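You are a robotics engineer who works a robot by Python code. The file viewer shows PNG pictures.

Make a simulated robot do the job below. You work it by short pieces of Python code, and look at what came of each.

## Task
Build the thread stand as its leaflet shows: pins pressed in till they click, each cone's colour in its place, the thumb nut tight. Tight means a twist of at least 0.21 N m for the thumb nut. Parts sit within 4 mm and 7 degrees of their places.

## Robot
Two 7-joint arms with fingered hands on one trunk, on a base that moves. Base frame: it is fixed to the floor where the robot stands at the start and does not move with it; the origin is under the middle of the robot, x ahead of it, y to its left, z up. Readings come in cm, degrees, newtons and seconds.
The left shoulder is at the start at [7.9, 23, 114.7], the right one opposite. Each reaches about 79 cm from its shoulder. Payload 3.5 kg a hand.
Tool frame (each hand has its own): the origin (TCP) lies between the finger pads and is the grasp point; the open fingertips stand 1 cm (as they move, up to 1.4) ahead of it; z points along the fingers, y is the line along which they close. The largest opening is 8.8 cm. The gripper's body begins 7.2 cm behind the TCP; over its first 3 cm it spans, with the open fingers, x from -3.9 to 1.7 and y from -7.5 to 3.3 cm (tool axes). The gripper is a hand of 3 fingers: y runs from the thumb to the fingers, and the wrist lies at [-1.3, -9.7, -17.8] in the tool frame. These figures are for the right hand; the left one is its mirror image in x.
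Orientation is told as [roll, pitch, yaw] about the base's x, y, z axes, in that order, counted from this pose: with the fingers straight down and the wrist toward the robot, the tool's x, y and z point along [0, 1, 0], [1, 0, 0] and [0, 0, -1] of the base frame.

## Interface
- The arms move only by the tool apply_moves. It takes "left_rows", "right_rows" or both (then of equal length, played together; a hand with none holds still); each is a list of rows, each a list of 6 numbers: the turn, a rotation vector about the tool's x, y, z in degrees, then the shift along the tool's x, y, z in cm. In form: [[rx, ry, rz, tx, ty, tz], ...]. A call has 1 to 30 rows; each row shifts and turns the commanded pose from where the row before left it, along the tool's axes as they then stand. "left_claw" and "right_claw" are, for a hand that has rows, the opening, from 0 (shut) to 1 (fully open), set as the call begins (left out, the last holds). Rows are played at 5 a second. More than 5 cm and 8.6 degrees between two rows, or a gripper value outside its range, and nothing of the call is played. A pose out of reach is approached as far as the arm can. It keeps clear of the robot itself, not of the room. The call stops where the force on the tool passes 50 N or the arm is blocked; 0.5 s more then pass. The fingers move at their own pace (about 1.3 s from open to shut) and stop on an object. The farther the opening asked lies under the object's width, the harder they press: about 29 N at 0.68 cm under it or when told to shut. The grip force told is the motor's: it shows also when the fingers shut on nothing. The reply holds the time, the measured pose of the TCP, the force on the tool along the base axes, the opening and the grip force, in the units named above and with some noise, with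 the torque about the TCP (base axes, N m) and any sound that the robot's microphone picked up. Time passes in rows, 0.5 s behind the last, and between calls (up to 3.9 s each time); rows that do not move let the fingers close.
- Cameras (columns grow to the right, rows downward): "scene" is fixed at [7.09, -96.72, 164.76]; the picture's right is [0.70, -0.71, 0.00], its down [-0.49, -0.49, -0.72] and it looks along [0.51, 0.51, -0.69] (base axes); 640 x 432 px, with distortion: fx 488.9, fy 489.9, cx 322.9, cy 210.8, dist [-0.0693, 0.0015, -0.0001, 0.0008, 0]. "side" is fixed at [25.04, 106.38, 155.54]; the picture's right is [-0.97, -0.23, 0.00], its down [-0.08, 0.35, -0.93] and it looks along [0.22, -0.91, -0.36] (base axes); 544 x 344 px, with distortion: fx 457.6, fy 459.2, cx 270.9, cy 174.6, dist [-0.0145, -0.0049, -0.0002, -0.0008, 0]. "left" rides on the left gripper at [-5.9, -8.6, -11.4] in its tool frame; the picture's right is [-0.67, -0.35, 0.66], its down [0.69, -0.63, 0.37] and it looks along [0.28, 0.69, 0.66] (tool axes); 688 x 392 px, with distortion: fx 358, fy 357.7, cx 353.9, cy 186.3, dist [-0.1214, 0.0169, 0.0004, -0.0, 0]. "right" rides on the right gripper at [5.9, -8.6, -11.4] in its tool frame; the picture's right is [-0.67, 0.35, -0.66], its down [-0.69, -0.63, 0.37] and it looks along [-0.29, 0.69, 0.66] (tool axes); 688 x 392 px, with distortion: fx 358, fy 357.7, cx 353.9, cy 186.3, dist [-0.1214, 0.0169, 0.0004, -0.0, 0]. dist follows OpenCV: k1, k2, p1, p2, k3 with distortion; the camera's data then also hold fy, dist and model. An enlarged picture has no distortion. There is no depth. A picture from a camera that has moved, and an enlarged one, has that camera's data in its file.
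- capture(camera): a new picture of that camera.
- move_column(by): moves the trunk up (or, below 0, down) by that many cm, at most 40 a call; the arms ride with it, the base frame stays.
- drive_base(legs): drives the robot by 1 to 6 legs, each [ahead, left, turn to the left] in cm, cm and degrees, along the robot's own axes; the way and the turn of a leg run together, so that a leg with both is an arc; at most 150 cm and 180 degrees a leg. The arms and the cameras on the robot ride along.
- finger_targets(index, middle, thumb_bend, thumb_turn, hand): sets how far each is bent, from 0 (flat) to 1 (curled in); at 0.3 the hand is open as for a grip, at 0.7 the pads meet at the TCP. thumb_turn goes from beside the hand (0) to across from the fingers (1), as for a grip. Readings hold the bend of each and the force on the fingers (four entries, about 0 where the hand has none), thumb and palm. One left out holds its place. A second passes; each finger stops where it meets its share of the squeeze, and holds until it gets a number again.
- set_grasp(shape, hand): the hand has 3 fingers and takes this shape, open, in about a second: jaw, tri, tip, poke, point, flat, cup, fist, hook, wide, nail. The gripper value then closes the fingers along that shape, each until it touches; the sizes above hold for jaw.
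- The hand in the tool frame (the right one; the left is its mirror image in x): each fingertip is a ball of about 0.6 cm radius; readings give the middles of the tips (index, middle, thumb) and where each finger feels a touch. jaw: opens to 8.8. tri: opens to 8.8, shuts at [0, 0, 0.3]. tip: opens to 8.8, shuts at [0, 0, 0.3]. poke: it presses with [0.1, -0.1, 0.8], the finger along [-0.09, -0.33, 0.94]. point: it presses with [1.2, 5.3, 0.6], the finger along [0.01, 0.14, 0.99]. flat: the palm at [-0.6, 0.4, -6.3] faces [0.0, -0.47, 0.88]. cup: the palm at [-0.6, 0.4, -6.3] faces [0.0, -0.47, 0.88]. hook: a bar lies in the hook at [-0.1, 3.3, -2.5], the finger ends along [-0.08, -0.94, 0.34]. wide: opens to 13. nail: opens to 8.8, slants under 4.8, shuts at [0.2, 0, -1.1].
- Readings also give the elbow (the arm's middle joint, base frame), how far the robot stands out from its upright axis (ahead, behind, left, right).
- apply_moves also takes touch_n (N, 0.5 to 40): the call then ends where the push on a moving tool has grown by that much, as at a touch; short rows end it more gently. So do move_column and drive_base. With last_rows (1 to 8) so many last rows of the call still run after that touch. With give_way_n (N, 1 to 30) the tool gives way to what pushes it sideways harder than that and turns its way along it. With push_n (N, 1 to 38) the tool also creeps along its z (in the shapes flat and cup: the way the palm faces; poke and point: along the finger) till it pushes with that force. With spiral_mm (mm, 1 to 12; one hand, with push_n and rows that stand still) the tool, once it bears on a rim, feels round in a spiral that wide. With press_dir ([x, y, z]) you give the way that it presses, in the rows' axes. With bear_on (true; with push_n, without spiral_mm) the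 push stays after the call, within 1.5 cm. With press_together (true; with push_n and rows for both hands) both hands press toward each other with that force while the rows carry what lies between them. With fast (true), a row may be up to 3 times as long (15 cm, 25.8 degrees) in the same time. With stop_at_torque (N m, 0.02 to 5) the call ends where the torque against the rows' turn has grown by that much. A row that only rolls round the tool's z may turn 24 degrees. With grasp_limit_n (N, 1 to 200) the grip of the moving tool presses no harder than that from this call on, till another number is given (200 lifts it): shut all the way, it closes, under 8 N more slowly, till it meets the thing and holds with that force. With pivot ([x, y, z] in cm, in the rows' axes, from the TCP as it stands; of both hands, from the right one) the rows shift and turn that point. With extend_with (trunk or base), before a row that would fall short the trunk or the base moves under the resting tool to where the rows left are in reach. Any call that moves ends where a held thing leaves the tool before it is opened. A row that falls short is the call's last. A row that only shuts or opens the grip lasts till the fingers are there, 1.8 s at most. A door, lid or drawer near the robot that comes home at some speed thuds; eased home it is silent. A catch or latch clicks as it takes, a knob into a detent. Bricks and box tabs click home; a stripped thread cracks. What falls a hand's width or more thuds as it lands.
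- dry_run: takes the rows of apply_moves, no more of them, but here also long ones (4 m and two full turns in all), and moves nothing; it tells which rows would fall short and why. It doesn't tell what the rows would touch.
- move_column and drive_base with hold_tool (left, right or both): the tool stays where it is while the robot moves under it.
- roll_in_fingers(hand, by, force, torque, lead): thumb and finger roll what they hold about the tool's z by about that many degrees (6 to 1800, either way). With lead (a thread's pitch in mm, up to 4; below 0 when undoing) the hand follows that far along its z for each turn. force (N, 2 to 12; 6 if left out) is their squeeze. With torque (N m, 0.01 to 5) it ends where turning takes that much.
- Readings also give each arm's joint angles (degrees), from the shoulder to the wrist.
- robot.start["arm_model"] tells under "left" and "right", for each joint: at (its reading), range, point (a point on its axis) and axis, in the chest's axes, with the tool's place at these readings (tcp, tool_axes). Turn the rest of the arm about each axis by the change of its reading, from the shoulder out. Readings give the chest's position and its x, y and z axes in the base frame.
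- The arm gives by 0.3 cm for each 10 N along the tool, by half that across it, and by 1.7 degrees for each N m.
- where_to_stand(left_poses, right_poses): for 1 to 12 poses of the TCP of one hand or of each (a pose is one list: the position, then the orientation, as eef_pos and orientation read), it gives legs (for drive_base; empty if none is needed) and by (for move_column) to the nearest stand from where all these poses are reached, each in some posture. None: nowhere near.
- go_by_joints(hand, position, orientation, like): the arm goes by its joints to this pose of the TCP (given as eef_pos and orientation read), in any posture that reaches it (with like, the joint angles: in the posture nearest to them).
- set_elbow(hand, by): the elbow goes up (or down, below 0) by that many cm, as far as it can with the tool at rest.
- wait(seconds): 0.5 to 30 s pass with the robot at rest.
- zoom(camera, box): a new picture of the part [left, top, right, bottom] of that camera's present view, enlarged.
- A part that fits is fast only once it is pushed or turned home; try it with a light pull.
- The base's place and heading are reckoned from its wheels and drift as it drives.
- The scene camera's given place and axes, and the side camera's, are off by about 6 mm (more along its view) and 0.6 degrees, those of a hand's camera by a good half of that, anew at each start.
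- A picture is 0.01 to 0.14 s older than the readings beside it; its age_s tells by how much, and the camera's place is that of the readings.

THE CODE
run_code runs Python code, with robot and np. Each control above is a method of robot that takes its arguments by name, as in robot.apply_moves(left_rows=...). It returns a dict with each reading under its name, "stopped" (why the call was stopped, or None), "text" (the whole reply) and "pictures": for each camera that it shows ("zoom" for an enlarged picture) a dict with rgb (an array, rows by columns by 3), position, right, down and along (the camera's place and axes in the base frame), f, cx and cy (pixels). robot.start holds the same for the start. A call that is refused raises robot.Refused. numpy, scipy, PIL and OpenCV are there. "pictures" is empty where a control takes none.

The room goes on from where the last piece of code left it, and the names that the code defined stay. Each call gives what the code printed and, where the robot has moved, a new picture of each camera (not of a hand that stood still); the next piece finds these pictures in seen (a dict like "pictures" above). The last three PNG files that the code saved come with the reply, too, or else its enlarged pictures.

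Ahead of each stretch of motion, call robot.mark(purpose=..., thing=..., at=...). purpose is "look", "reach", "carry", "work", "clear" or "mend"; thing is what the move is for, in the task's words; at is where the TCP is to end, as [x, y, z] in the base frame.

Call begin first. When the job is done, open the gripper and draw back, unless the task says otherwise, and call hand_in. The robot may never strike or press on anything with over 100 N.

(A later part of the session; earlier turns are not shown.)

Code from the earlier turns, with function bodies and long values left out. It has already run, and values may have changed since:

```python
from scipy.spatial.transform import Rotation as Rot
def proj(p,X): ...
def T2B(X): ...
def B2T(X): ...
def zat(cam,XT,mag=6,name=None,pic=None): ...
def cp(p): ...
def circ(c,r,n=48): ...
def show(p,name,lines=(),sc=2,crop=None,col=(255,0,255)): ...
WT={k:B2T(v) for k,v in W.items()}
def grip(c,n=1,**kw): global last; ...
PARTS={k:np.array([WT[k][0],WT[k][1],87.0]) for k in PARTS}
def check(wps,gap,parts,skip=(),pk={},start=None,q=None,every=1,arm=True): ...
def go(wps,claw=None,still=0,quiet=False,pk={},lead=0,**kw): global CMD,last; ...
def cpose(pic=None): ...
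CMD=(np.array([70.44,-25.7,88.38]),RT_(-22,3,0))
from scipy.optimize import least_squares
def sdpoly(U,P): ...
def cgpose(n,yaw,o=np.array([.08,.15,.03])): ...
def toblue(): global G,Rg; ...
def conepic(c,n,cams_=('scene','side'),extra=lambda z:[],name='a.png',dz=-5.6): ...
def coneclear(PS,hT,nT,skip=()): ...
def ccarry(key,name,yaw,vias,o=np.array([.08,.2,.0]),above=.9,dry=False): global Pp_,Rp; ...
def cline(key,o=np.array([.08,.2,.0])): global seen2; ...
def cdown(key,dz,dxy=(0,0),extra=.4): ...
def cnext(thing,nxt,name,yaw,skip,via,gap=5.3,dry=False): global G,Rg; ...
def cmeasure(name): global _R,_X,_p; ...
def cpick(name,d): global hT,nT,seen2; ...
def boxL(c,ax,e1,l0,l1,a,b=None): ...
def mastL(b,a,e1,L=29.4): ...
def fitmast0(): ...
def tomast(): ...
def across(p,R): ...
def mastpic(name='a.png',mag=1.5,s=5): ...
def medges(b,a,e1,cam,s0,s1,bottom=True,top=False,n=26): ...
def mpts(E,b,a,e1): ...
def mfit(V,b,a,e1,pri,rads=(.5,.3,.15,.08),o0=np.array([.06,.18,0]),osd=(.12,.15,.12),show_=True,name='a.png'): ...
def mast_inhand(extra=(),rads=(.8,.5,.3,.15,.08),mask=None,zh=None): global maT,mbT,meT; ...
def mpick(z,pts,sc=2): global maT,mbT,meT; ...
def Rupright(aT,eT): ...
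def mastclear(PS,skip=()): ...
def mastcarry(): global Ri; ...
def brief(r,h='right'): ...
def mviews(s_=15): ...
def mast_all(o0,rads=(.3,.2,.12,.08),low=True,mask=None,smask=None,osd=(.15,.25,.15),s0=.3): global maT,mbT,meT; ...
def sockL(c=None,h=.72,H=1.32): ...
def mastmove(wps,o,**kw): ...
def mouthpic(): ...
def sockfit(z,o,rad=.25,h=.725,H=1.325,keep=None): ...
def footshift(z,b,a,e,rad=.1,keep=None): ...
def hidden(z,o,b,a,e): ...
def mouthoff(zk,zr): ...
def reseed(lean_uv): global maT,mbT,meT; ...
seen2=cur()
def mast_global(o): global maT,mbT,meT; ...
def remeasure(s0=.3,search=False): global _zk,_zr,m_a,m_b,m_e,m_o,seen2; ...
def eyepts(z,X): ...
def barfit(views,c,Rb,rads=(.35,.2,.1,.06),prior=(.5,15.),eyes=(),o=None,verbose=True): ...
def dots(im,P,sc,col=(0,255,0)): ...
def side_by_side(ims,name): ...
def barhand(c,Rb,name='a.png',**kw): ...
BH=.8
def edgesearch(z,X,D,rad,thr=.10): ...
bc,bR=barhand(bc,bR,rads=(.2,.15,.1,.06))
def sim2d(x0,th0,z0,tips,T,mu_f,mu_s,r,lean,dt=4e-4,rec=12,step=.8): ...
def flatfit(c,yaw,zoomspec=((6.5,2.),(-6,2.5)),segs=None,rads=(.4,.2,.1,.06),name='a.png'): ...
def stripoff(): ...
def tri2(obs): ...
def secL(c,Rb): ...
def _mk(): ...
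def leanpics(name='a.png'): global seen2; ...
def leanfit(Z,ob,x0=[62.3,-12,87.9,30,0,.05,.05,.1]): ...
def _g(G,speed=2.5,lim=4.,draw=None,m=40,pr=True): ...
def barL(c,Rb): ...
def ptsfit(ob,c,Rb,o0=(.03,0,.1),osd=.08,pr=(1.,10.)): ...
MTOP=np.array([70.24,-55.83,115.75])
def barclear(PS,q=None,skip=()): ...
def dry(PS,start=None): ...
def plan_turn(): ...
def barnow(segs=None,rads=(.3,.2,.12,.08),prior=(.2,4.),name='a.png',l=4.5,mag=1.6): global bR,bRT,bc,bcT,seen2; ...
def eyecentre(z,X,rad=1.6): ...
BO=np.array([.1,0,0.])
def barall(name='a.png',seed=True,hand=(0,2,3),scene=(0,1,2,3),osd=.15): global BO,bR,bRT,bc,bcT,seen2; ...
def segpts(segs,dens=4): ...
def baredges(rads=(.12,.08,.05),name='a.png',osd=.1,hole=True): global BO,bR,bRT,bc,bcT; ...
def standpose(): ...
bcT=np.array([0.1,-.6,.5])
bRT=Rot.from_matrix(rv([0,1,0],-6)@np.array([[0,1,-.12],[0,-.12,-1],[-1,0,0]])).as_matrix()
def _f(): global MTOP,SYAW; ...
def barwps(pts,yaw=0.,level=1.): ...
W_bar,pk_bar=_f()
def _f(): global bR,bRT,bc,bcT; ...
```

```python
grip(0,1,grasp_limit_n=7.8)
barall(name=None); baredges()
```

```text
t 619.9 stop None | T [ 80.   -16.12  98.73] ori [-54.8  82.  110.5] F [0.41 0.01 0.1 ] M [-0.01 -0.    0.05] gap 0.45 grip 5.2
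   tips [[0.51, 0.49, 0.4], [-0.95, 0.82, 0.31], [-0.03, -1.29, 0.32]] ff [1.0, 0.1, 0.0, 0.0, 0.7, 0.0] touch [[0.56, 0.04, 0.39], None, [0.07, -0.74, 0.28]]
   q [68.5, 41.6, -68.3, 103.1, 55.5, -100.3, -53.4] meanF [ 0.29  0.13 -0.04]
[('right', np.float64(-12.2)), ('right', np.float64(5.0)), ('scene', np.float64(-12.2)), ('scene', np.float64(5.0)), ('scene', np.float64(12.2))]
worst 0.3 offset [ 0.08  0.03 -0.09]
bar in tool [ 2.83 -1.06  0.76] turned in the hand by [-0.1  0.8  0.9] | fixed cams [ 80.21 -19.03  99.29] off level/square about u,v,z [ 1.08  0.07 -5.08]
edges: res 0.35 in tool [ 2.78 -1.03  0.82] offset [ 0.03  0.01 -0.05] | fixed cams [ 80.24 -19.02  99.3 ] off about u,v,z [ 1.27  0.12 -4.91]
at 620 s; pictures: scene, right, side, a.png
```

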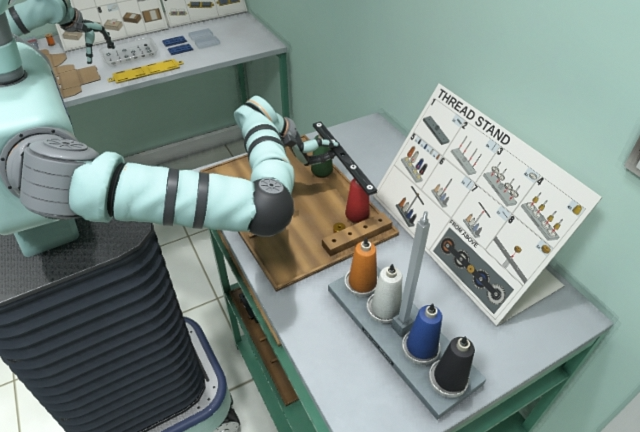

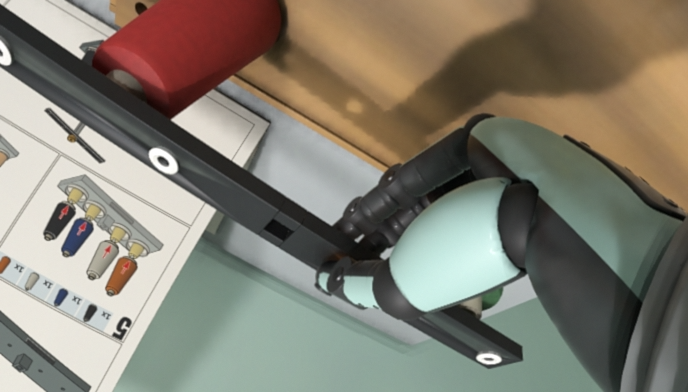

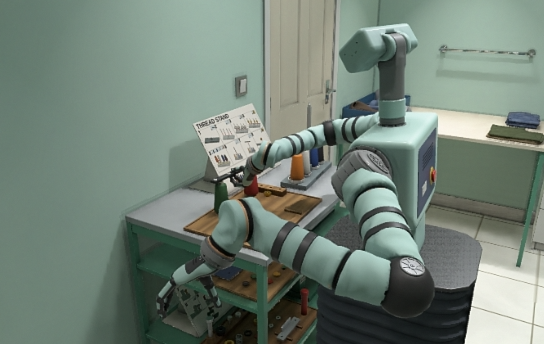

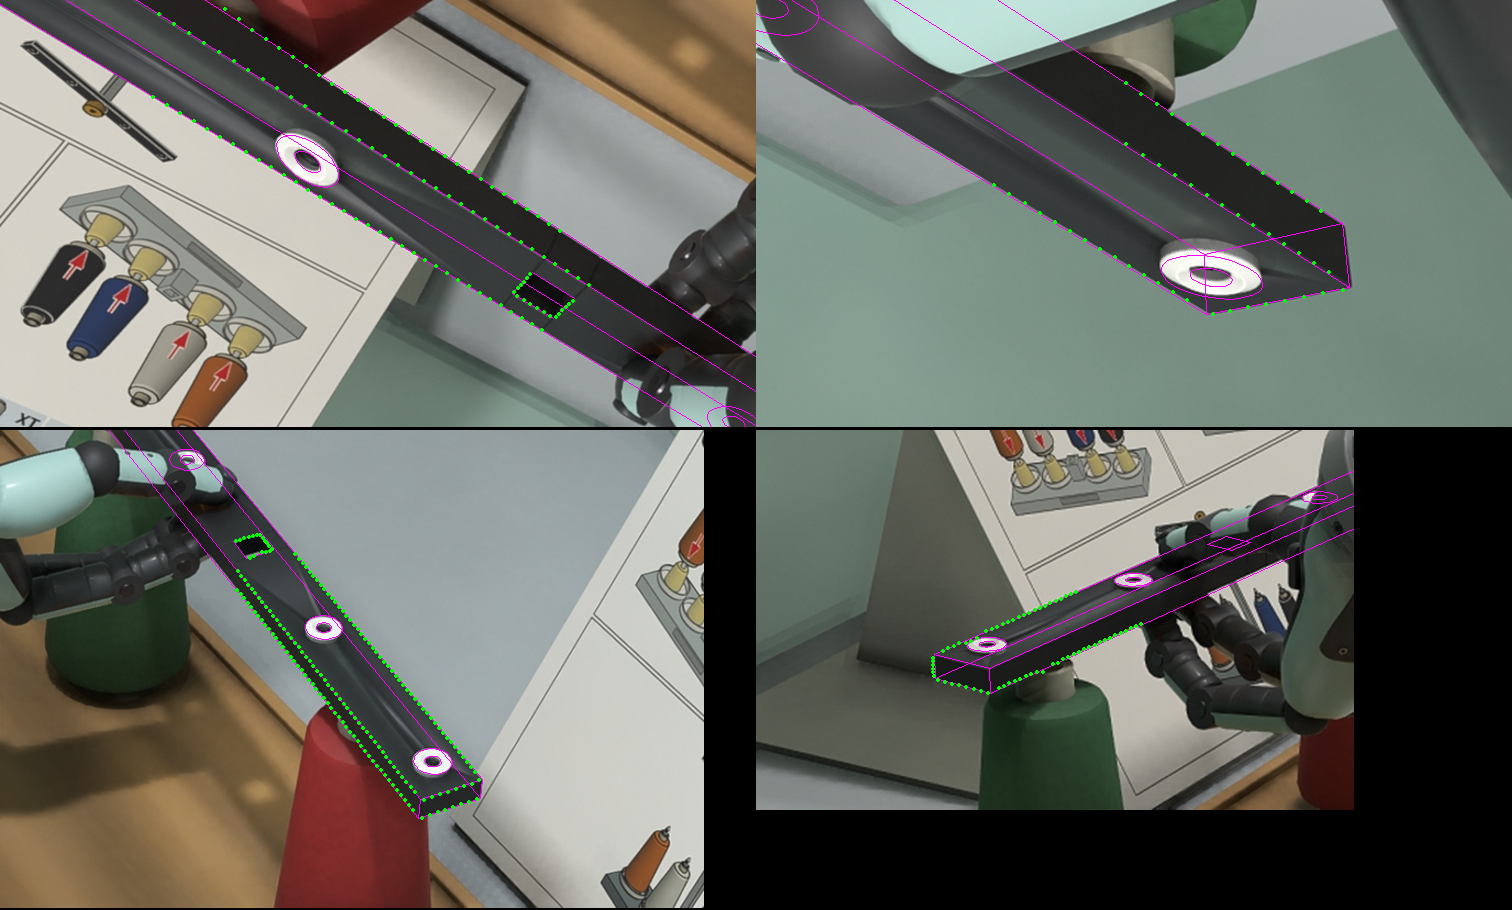

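```python
def _f():
    robot.mark(purpose='carry',thing='guide bar',at=list(map(float,T2B([69.,-53.9,116.]))))
    go([(CMD[0]+[0,0,1.6],CMD[1],.6)],claw=0,lead=3,grasp_limit_n=9.)
    barall(name=None); baredges()
_f()
```

```text
rows 6 miss [-0.04 -0.05 -0.01] [-0.1  0.   0.1]
t 621.5 stop None | T [ 79.97 -16.14 100.13] ori [-55.   81.9 110.4] F [0.41 0.01 0.2 ] M [-0.02  0.03  0.  ] gap 0.39 grip 9.4
   tips [[0.49, 0.55, 0.29], [-0.9, 0.59, 0.28], [0.11, -0.97, 0.15]] ff [5.7, 2.6, 0.0, 0.0, 7.8, 0.0] touch [[0.47, 0.23, 0.33], [-0.91, 0.24, 0.33], [0.0, -0.64, 0.29]]
   q [69.6, 42.3, -67.2, 104.1, 57.8, -101.9, -53.3] meanF None
[('right', np.float64(-12.2)), ('right', np.float64(5.0)), ('scene', np.float64(-12.2)), ('scene', np.float64(-5.0)), ('scene', np.float64(5.0)), ('scene', np.float64(12.2))]
worst 2.1 offset [0.1  0.08 0.05]
bar in tool [ 2.93 -0.61  0.65] turned in the hand by [-0.9  1.4  6.4] | fixed cams [ 80.06 -19.09 100.36] off level/square about u,v,z [ 7.76 -0.13 -6.59]
edges: res 0.28 in tool [ 2.89 -0.56  0.75] offset [0.05 0.16 0.02] | fixed cams [ 80.12 -18.99 100.29] off about u,v,z [ 8.1  -0.92 -6.24]
at 622 s; pictures: scene, right, side, a.png
```

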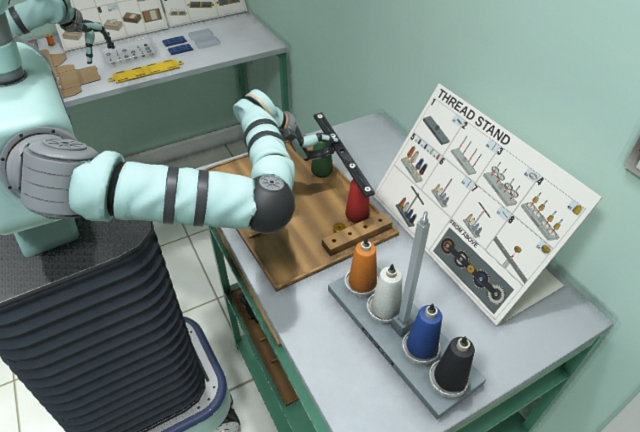

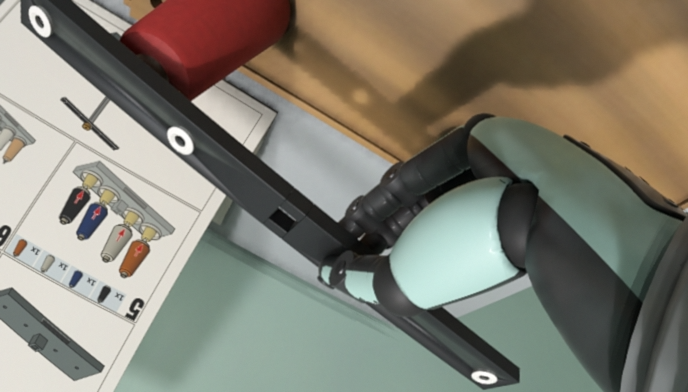

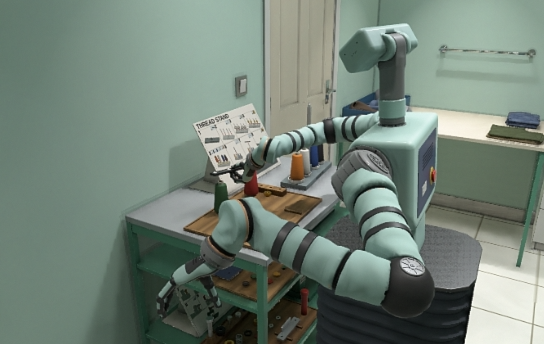

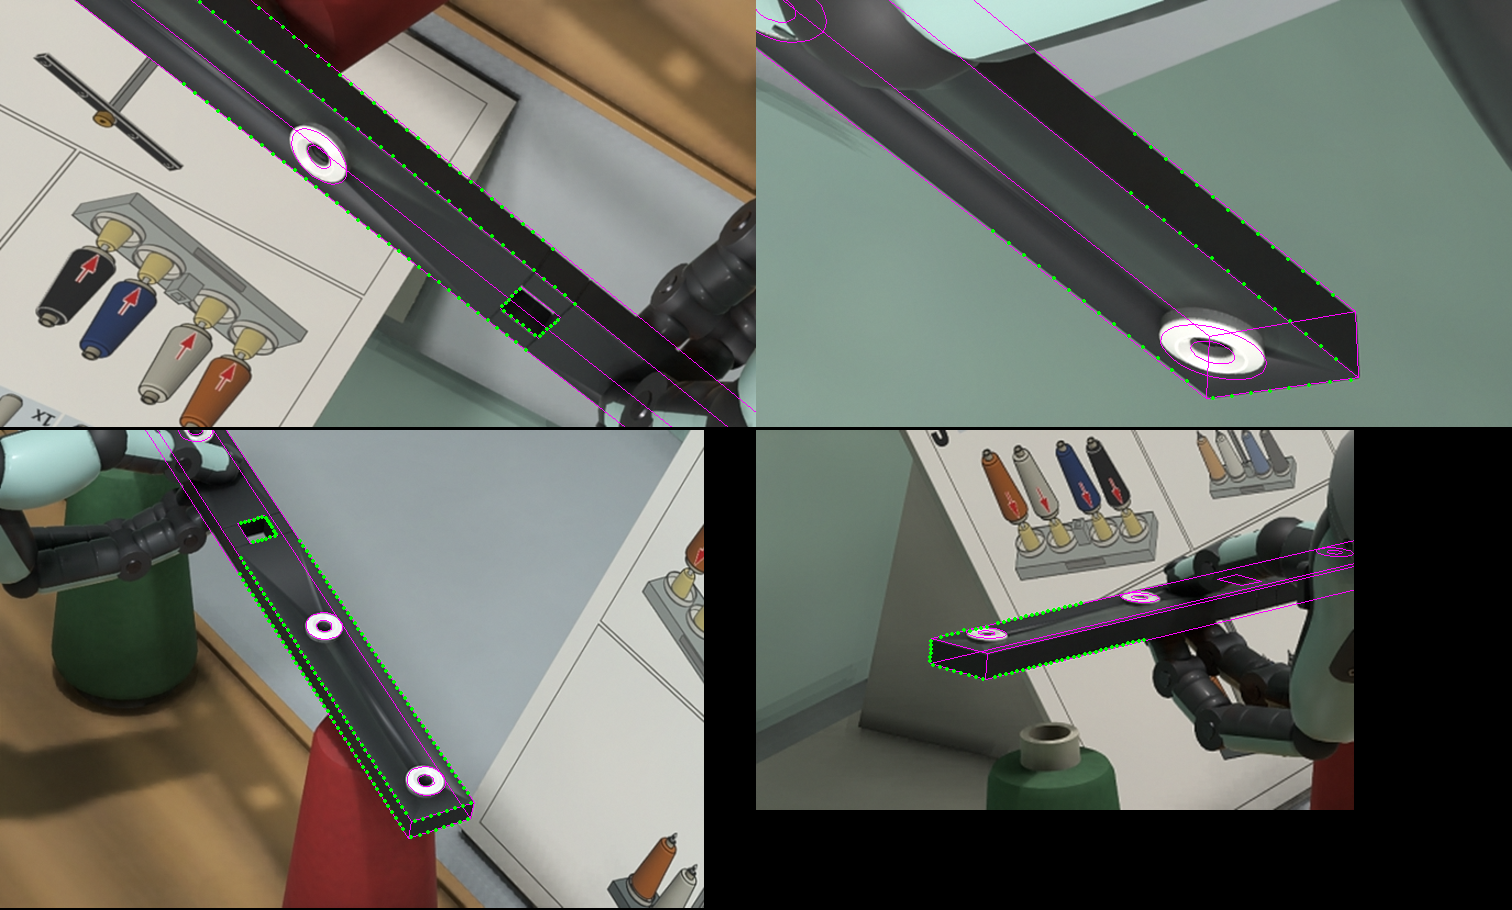

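```python
def _f():
    W=barwps([([80.1,-19.,103.],1.2,1.),([79.,-20.,106.],1.5)],yaw=-3.)
    go(W,pk=dict(vmax=1.5,wmax=3.)); barall(name=None); baredges(); print(np.degrees(Rot.from_matrix(bRT@np.array([[0,1,0],[0,0,-1],[-1,0,0]]).T).as_rotvec()).round(1))
_f()
```

```text
rows 7 miss [-0.12  0.26 -0.02] [ 0.3 -0.   0.2]
t 623.2 stop None | T [ 78.58 -16.9  105.4 ] ori [  16.    85.9 -175.5] F [ 0.86 -0.5  -0.8 ] M [0.03 0.01 0.02] gap 0.39 grip 8.7
   tips [[0.49, 0.55, 0.29], [-0.9, 0.59, 0.28], [0.11, -0.97, 0.15]] ff [5.8, 2.6, 0.0, 0.1, 7.8, 0.0] touch [[0.53, 0.14, 0.34], [-0.95, 0.18, 0.3], [0.05, -0.56, 0.36]]
   q [74.7, 46.6, -66.1, 110.5, 68.6, -111.6, -56.0] meanF None
[('right', np.float64(-12.2)), ('right', np.float64(5.0)), ('scene', np.float64(-12.2)), ('scene', np.float64(5.0)), ('scene', np.float64(12.2))]
worst 0.5 offset [ 0.09  0.09 -0.05]
bar in tool [ 2.93 -0.57  0.71] turned in the hand by [-0.1 -0.   0.4] | fixed cams [ 78.88 -19.95 105.85] off level/square about u,v,z [ 0.75 -0.06 -2.88]
edges: res 0.35 in tool [ 2.88 -0.53  0.79] offset [-0.    0.06  0.01] | fixed cams [ 78.87 -19.95 105.88] off about u,v,z [ 1.07 -0.03 -2.59]
[ 3.9 -8.9  1.9]
at 623 s; pictures: scene, right, side, a.png
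```

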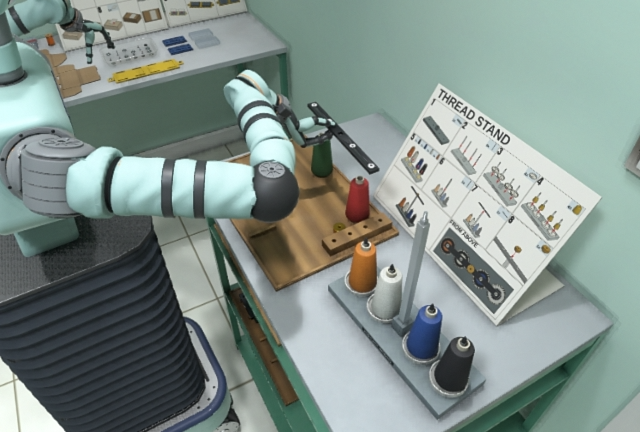

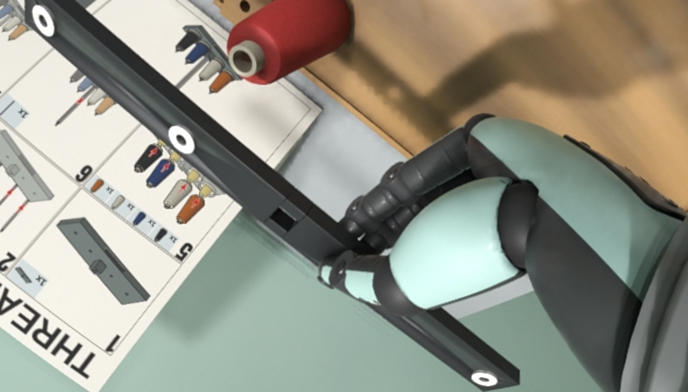

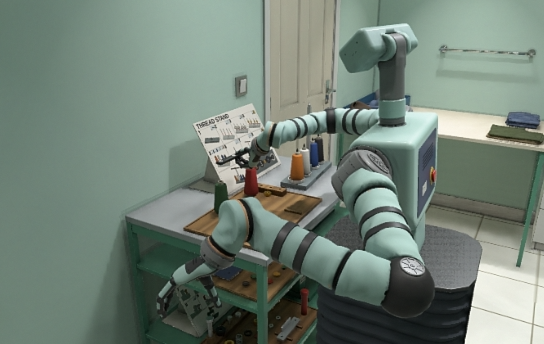

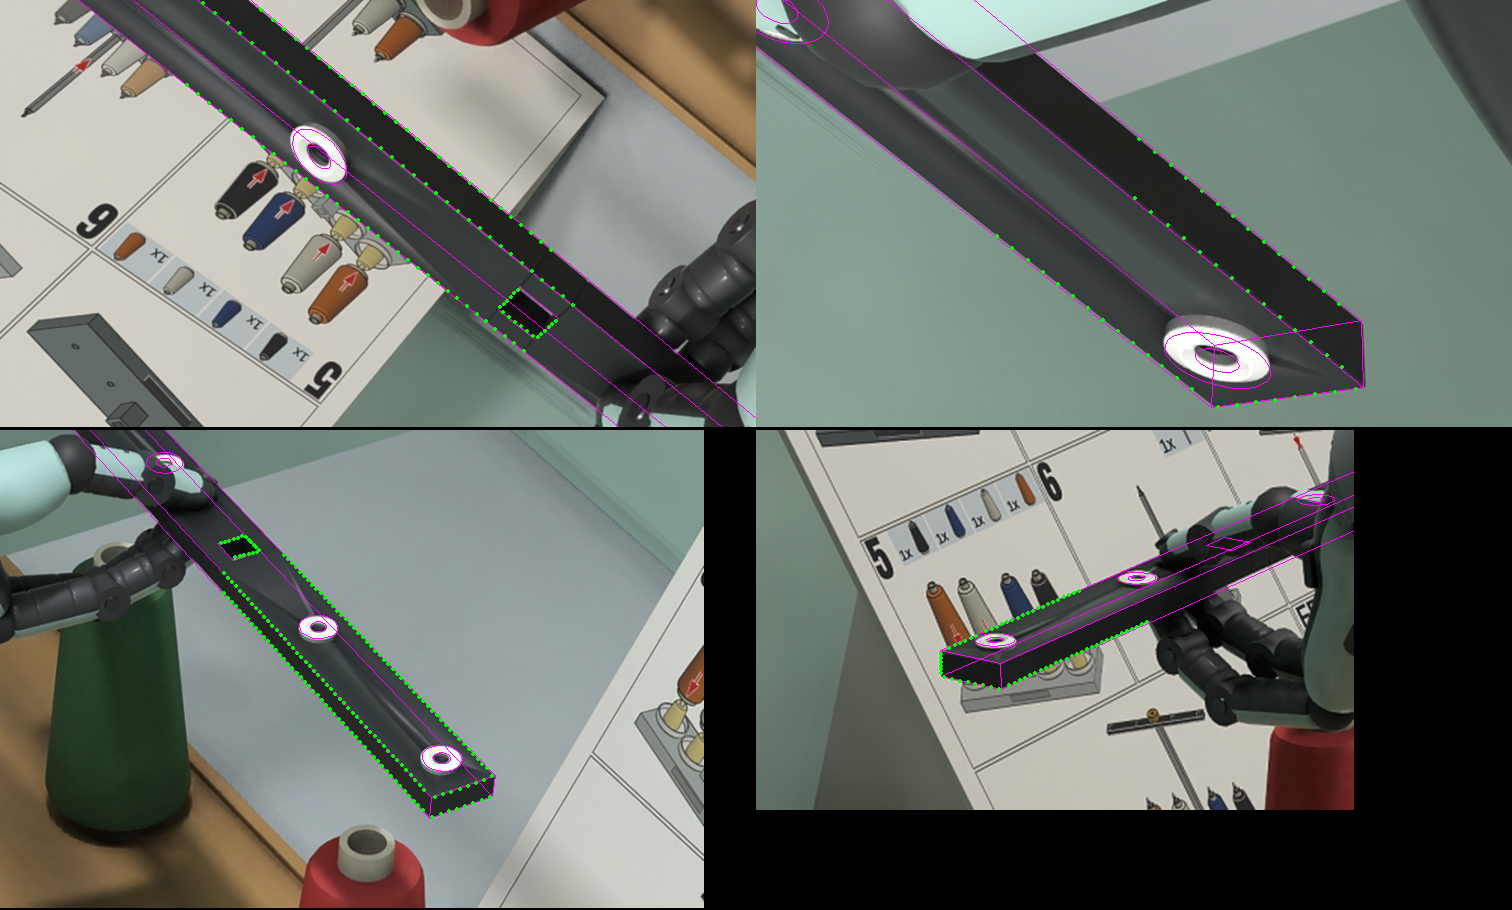

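```python
def _f():
    m=MTOP
    W=barwps([([76.5,-25,120.],None,6.),([73.,-38,126.3],None,5.),([m[0]+.3,m[1]+1.2,125.5],2.5,2.5),([m[0],m[1]+.1,121.2],1.3)],yaw=SYAW); pk=dict(vmax=3.,wmax=4.,acc=.6)
    PS,q=check(W,.4,PARTS,start=CMD,pk=pk); Q=barclear(PS); print(Q[::4].round()); r=dry(PS+[(PS[-1][0]-[0,0,5.],PS[-1][1])]); return W,pk
W_bar,pk_bar=_f()
```

```text
24 rows: 7.4green 8.5green 10.1green 12.0red 13.9red 16.1red 17.7red 19.2red 20.6red 22.0red 22.0pinB0 19.9mast 17.7mast 15.4mast 13.1mast 10.8mast 8.7mast 6.8mast 5.4mast 4.4mast 3.4mast 2.3mast 1.4mast 1.1mast
   arm (np.float64(16.2), 'pinB0', 0) q end [  72.  121.  -65.  113.  102.  -48. -140.] elbow [ 24. -54. 132.] err 0.00
  bar: 7.2red/14 8.3red/14 9.9red/14 12.2red/14 14.9red/14 17.3pinB0/14 17.5mast/14 15.7mast/14 13.7mast/14 11.7mast/14 10.1mast/14 8.8mast/14 8.0mast/14 7.6mast/14 7.4mast/14 7.2mast/14 7.0mast/14 6.9mast/14 6.7mast/14 6.1mast/14 5.2mast/14 4.0mast/14 2.9mast/14 2.4mast/14
[[  75.   47.  -66.  110.   69. -111.  -57.]
 [  83.   58.  -63.  117.   81. -110.  -62.]
 [  87.   76.  -56.  122.   93. -103.  -77.]
 [  81.   97.  -49.  122.   99.  -88.  -98.]
 [  75.  114.  -53.  117.  103.  -67. -123.]
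 [  75.  120.  -62.  112.  106.  -55. -139.]]
every row is in reach
right fingertips at the last pose, as now bent (base frame): [[52.9, -70.3, 115.0], [53.4, -69.0, 115.0], [53.1, -69.9, 116.6]]
at 623 s; pictures: scene, side
```

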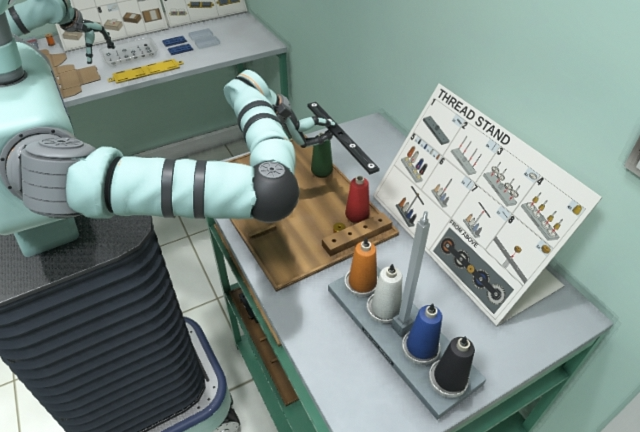

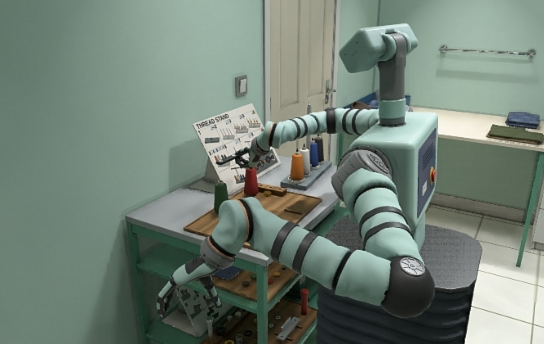

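```python
def _f():
    go(W_bar,pk=pk_bar); barall(name=None); baredges(); print(np.degrees(Rot.from_matrix(bRT@np.array([[0,1,0],[0,0,-1],[-1,0,0]]).T).as_rotvec()).round(1))
_f()
```

```text
rows 24 miss [0.11 0.01 0.03] [ 0.2  0.  -0.1]
t 628.9 stop None | T [ 69.18 -53.66 120.71] ori [  30.5   85.6 -155.2] F [-0.34  0.12 -0.5 ] M [ 0.    0.02 -0.01] gap 0.28 grip 8.7
   tips [[0.49, 0.55, 0.29], [-0.9, 0.59, 0.28], [0.01, -0.91, 0.31]] ff [5.4, 2.6, 0.0, 0.1, 7.4, 0.0] touch [[0.51, 0.18, 0.32], [-0.82, 0.28, 0.32], [0.04, -0.67, 0.29]]
   q [57.4, 122.9, -52.5, 113.2, 104.6, -44.5, -140.6] meanF None
[('right', np.float64(-12.2)), ('right', np.float64(5.0)), ('scene', np.float64(-12.2)), ('scene', np.float64(5.0)), ('scene', np.float64(12.2))]
worst 0.6 offset [0.08 0.04 0.03]
bar in tool [ 2.79 -0.53  0.75] turned in the hand by [-0.  -0.9  0.5] | fixed cams [ 69.75 -56.54 121.34] off level/square about u,v,z [0.49 0.03 4.1 ]
edges: res 0.33 in tool [ 2.78 -0.47  0.87] offset [0.03 0.06 0.05] | fixed cams [ 69.82 -56.52 121.29] off about u,v,z [0.9  3.3  4.71]
[  0.6 -10.4   2.6]
at 629 s; pictures: scene, right, side, a.png
```

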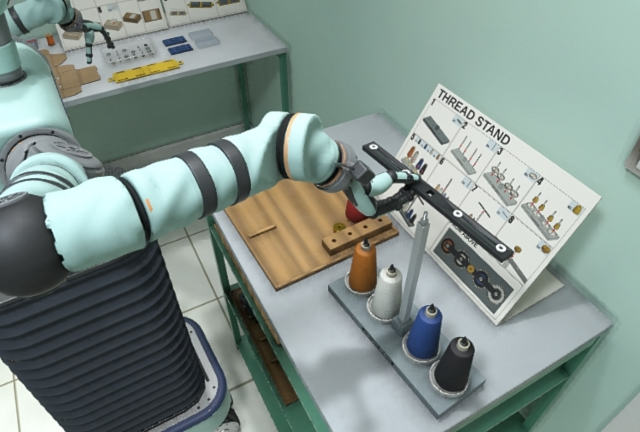

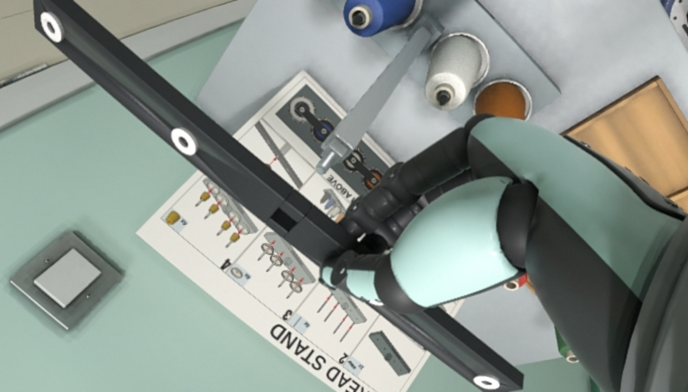

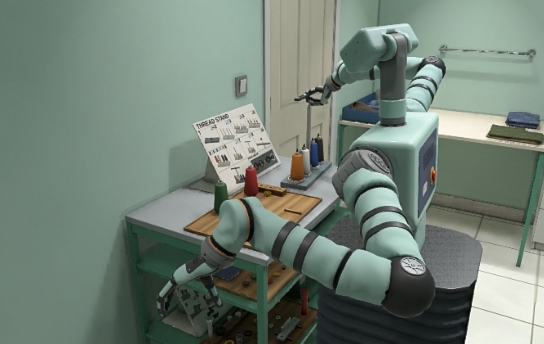

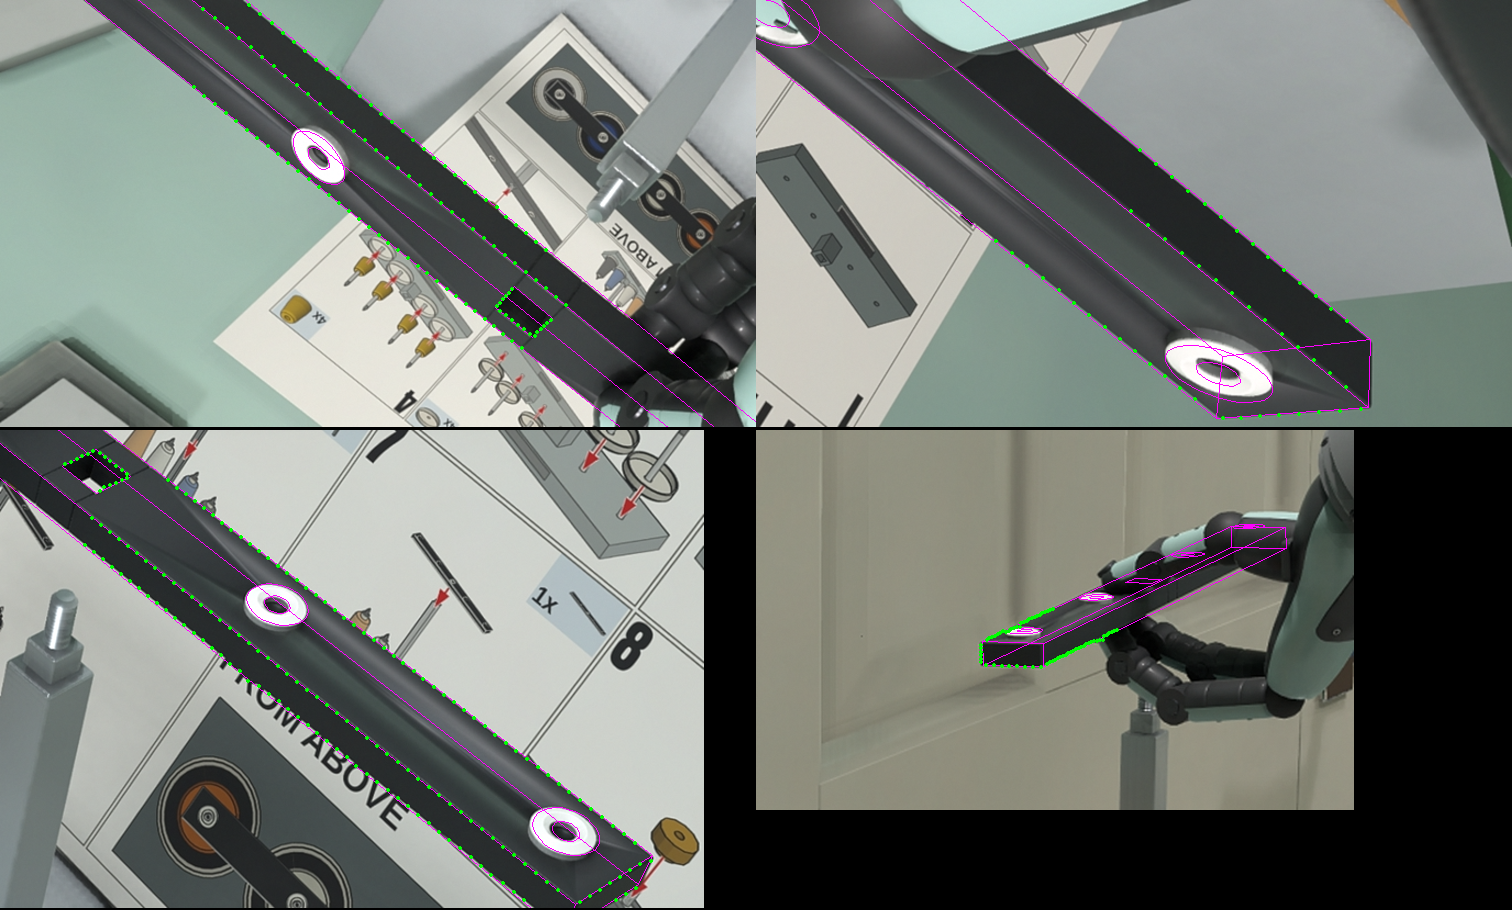

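```python
TEN=.45; TH=.72; STUD=2.1
def topL(m,Rm):
    L=boxL(m,Rm[:,2],Rm[:,0],-5,0,.65)+boxL(m,Rm[:,2],Rm[:,0],0,TH,TEN); return L+[m+circ(np.array([0,0,h]),r,20)@Rm.T for h,r in ((TH,.3),(STUD-.1,.3),(STUD,.2))]
def topsegs(z,m,Rm,lo=-5.,hi=-.15,tenon=True,stud=True):
    e=Rm.T@(B2T(cp(z)['position'])-m); sx,sy=np.sign(e[0]),np.sign(e[1]); t=np.array([-e[1],e[0],0]); t/=np.linalg.norm(t); a=.65-.015; b=TEN-.012
    S=[((sx*a,-sy*a,lo),(sx*a,-sy*a,hi)),((-sx*a,sy*a,lo),(-sx*a,sy*a,hi))]
    if tenon: S+=[((sx*b,-sy*b,.4),(sx*b,-sy*b,TH-.05)),((-sx*b,sy*b,.4),(-sx*b,sy*b,TH-.05)),((-sx*.64,sy*.55,-.01),(-sx*.64,sy*.2,-.01)),((sx*.55,-sy*.64,-.01),(sx*.2,-sy*.64,-.01)),((-sx*b,sy*.4,TH),(-sx*b,sy*.15,TH)),((sx*.4,-sy*b,TH),(sx*.15,-sy*b,TH))]
    if stud: S+=[(tuple(s*t*.29+[0,0,1.3]),tuple(s*t*.29+[0,0,1.95])) for s in (1,-1)]
    return S
def topfit(rads=(.3,.2,.12,.07),name='b.png',hand=True,hi=-.15,tenon=True,stud=True,osd=.05):
    global MTOP,MR,MYAW
    m=MTOP.copy(); yaw=MYAW; o=BO.copy(); m0=m.copy()
    def frame(m,yaw):
        a=m-(WT['sock']-[0,0,2.]); a/=np.linalg.norm(a); e=np.array([np.cos(np.radians(yaw)),np.sin(np.radians(yaw)),0]); e-=a*(e@a); e/=np.linalg.norm(e); return np.c_[e,np.cross(a,e),a]
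    Z=[zat('scene',m+[0,0,-.8],10,pic=seen2),zat('side',m+[0,0,-1.],16,pic=seen2)]+([zat('right',m-o,5,pic=seen2)] if hand else [])
    for rad in rads:
        Rm=frame(m,yaw); ob=[]
        for z in Z:
            h=z['cam']=='right'; d=z['cam']=='side'; X,D=segpts(topsegs(z,m-h*o,Rm,hi=min(hi,-.6) if d else hi,tenon=tenon and not d,stud=stud and not d),6); U,N,sc,ok=edgesearch(z,m-h*o+X@Rm.T,D@Rm.T,rad); ob.append((cp(z),h,X[ok],U[ok],N[ok],sc[ok],.08 if d else .025))
        f=lambda x:np.r_[np.concatenate([((proj(q,T2B(x[:3]-h*x[4:7]+X@frame(x[:3],x[3]).T))-U)*N).sum(1)/sc/sg/2 for q,h,X,U,N,sc,sg in ob if len(X)]),(x[:2]-m0[:2])/.5,(x[2]-115.75)/.05,(x[3]-SYAW)/3,(x[4:7]-BO)/osd]
        s=least_squares(f,np.r_[m,yaw,o],loss='soft_l1',f_scale=.7); m,yaw,o=s.x[:3],s.x[3],s.x[4:7]
    MTOP,MYAW,MR=m,yaw,frame(m,yaw)
    if name: side_by_side([dots(show(z,None,topL(m-b[1]*o,MR),sc=1.2,crop=(z['rgb'].shape[1]//2-190,0,z['rgb'].shape[1]//2+190,z['rgb'].shape[0])),b[3]-[z['rgb'].shape[1]//2-190,0],1.2) for z,b in zip(Z,ob)],name)
    print('mast top',m,'yaw %.1f'%yaw,'offset',o,'res',np.median(np.abs(s.fun)).round(2))
    under=bc-bR[:,2]*BH; k=((under+BO)[2]-m[2]); print('hole (underside) - mast axis: fixed',(under+BO-m-MR[:,2]*k)[:2].round(3),' hand',(under+o-m-MR[:,2]*k)[:2].round(3),' over the shoulder %.2f'%k)
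    return m
MYAW=SYAW
topfit()
```

```text
mast top [ 69.6  -56.56 115.74] yaw -2.3 offset [0.03 0.07 0.03] res 0.27
hole (underside) - mast axis: fixed [0.17 0.05]  hand [0.17 0.05]  over the shoulder 4.75
at 629 s; pictures: b.png
```

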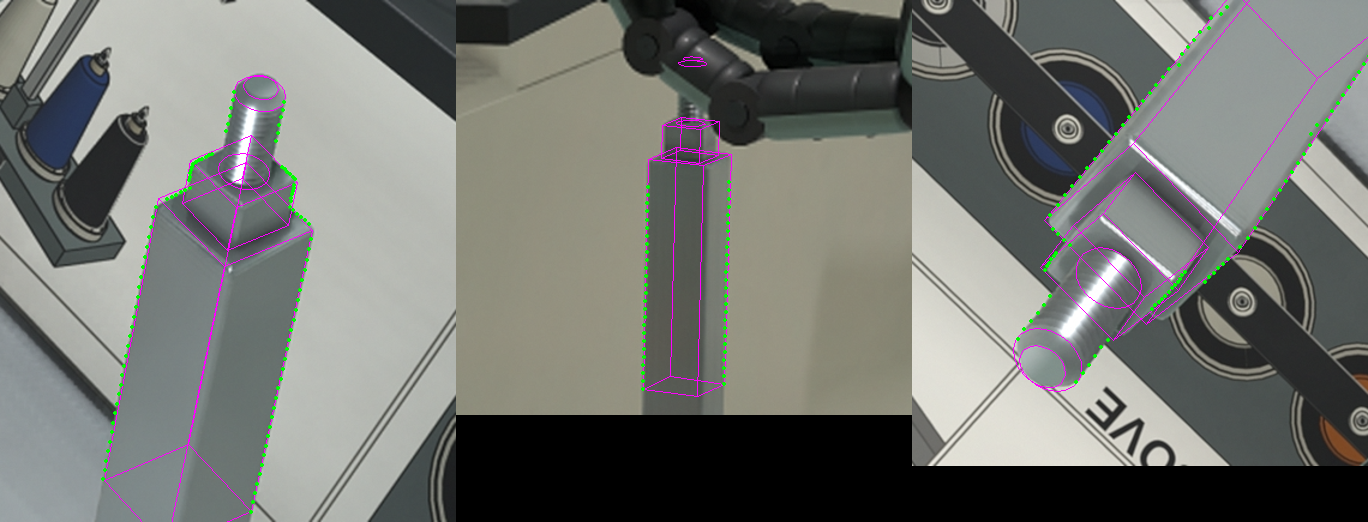

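```python
def barstep(h,speed=.6,via=None,**kw):
    """underside of the bar to h over the mast's shoulder, on the mast's axis"""
    T_=lambda h:MTOP+MR[:,2]*(h+BH)
    W=barwps(([(T_(via),speed,.3)] if via else [])+[(T_(h),speed)],yaw=3.); return go(W,pk=dict(vmax=1.,wmax=2.),**kw)
def barlook(**kw):
    barall(name=None,osd=.05); baredges(osd=.05); topfit(rads=(.2,.12,.07),**kw)
barstep(2.45,.7,via=3.3,touch_n=2.)
barlook()
```

```text
rows 5 miss [-0.16  0.01  0.05] [0.2 0.3 0.1]
t 630.3 stop None | T [ 68.84 -53.69 118.37] ori [  75.5   87.3 -111.8] F [-0.44  0.09 -0.5 ] M [ 0.04 -0.02  0.  ] gap 0.27 grip 9.1
   tips [[0.49, 0.55, 0.29], [-0.9, 0.59, 0.28], [0.01, -0.91, 0.31]] ff [5.4, 2.5, 0.0, 0.0, 7.5, 0.0] touch [[0.57, 0.15, 0.28], [-0.89, 0.23, 0.38], [-0.03, -0.57, 0.3]]
   q [54.6, 123.6, -55.7, 117.6, 88.5, -36.2, -129.4] meanF None
[('right', np.float64(-12.2)), ('right', np.float64(5.0)), ('scene', np.float64(-12.2)), ('scene', np.float64(5.0)), ('scene', np.float64(12.2))]
worst 1.1 offset [-0.02  0.05 -0.01]
bar in tool [ 2.86 -0.53  0.73] turned in the hand by [ 0.1  1.1 -0.5] | fixed cams [ 69.39 -56.59 119.04] off level/square about u,v,z [-0.47  0.24  2.1 ]
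edges: res 0.33 in tool [ 2.85 -0.49  0.84] offset [-0.06  0.1  -0.06] | fixed cams [ 69.45 -56.55 118.95] off about u,v,z [-0.08  0.47  2.56]
mast top [ 69.59 -56.56 115.74] yaw -2.9 offset [-0.06  0.13 -0.08] res 0.36
hole (underside) - mast axis: fixed [-0.15  0.01]  hand [-0.15  0.04]  over the shoulder 2.42
at 630 s; pictures: scene, right, side, a.png, b.png
```

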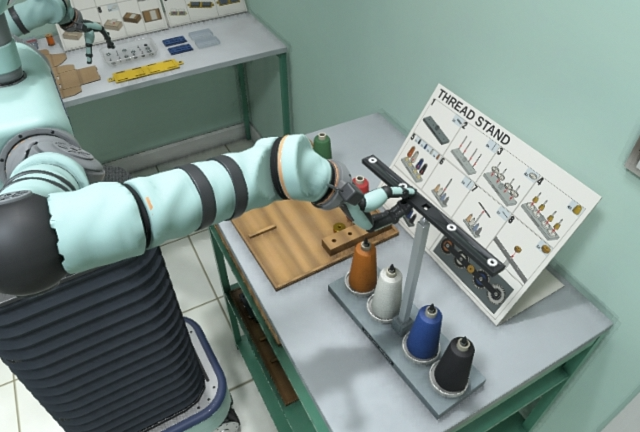

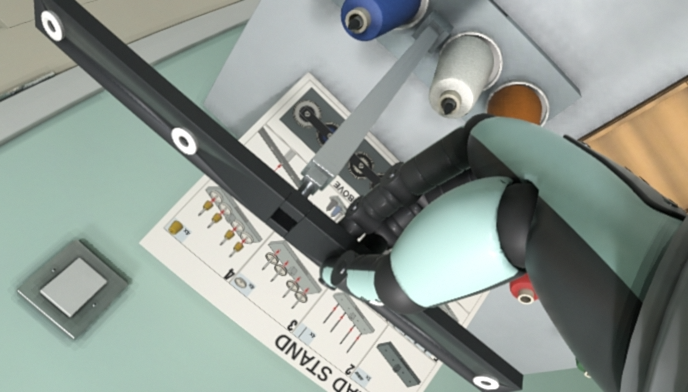

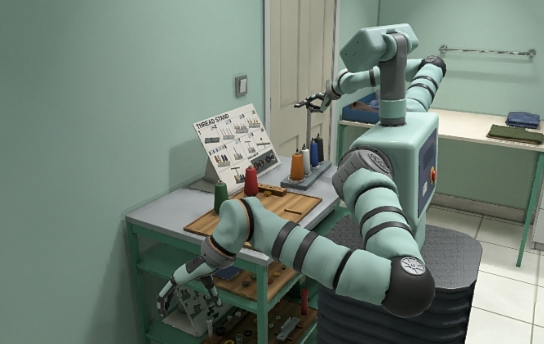

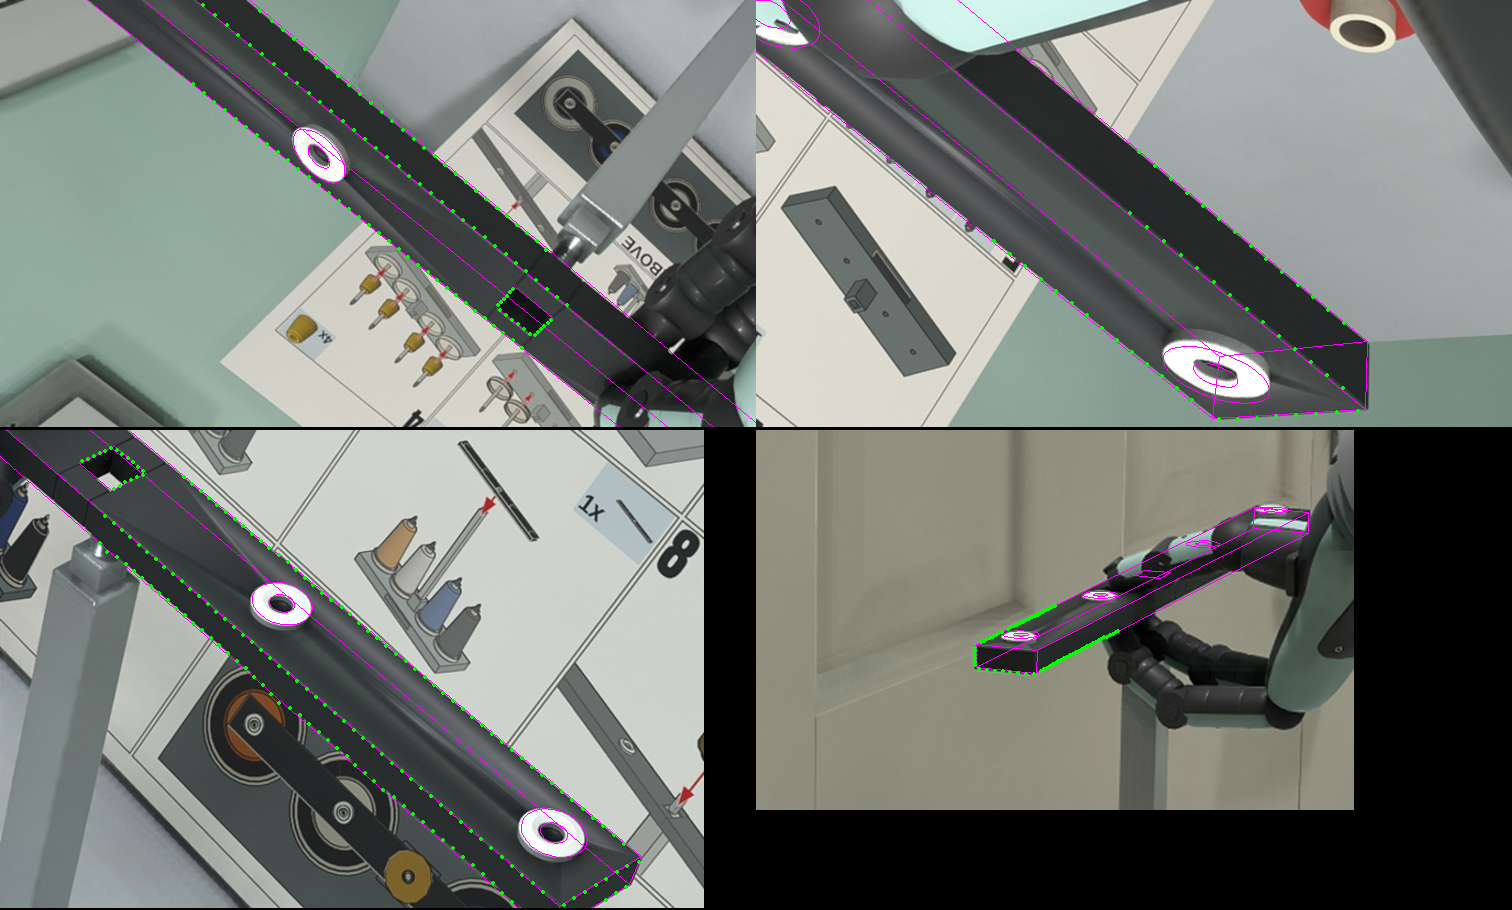

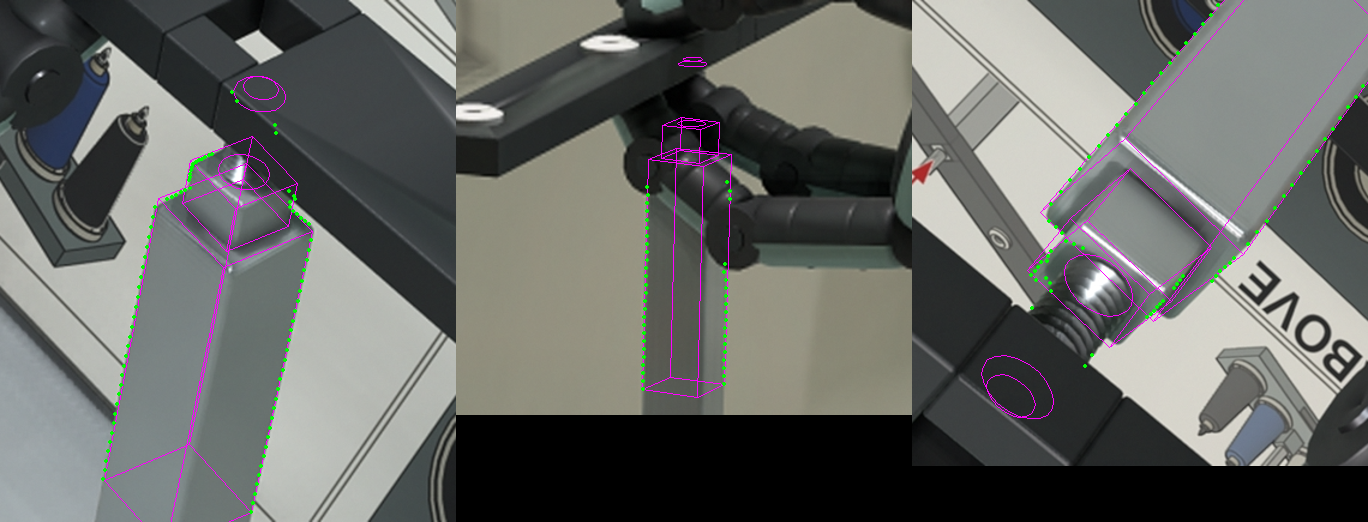

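```python
barstep(1.0,.35,via=2.25,touch_n=1.5)
barlook(hi=-1.8,tenon=False,stud=False,osd=.03)
```

```text
rows 5 miss [-0.05 -0.08 -0.06] [-0.1 -0.  -0. ]
t 631.6 stop None | T [ 69.03 -53.8  116.86] ori [ 91.   87.3 -96. ] F [0.35 0.61 0.1 ] M [-0.01 -0.01  0.03] gap 0.27 grip 8.9
   tips [[0.49, 0.55, 0.29], [-0.9, 0.59, 0.28], [0.01, -0.91, 0.31]] ff [5.4, 2.6, 0.0, 0.1, 7.5, 0.1] touch [[0.51, 0.13, 0.35], [-0.95, 0.17, 0.29], [0.01, -0.58, 0.21]]
   q [53.6, 123.1, -57.7, 118.2, 82.4, -32.8, -126.4] meanF None
[('right', np.float64(-12.2)), ('right', np.float64(5.0)), ('scene', np.float64(-12.2)), ('scene', np.float64(5.0)), ('scene', np.float64(12.2))]
worst 3.4 offset [0.11 0.07 0.03]
bar in tool [ 2.83 -0.48  0.85] turned in the hand by [-0.  -0.2  0.3] | fixed cams [ 69.62 -56.53 117.4 ] off level/square about u,v,z [-0.01 -0.22  3.1 ]
edges: res 0.3 in tool [ 2.79 -0.48  0.86] offset [ 0.13 -0.01  0.1 ] | fixed cams [ 69.64 -56.57 117.47] off about u,v,z [ 0.09 -0.31  3.04]
mast top [ 69.58 -56.55 115.75] yaw -3.2 offset [ 0.13 -0.01  0.1 ] res 0.23
hole (underside) - mast axis: fixed [ 0.07 -0.02]  hand [ 0.07 -0.02]  over the shoulder 0.92
at 632 s; pictures: scene, right, side, a.png, b.png
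```

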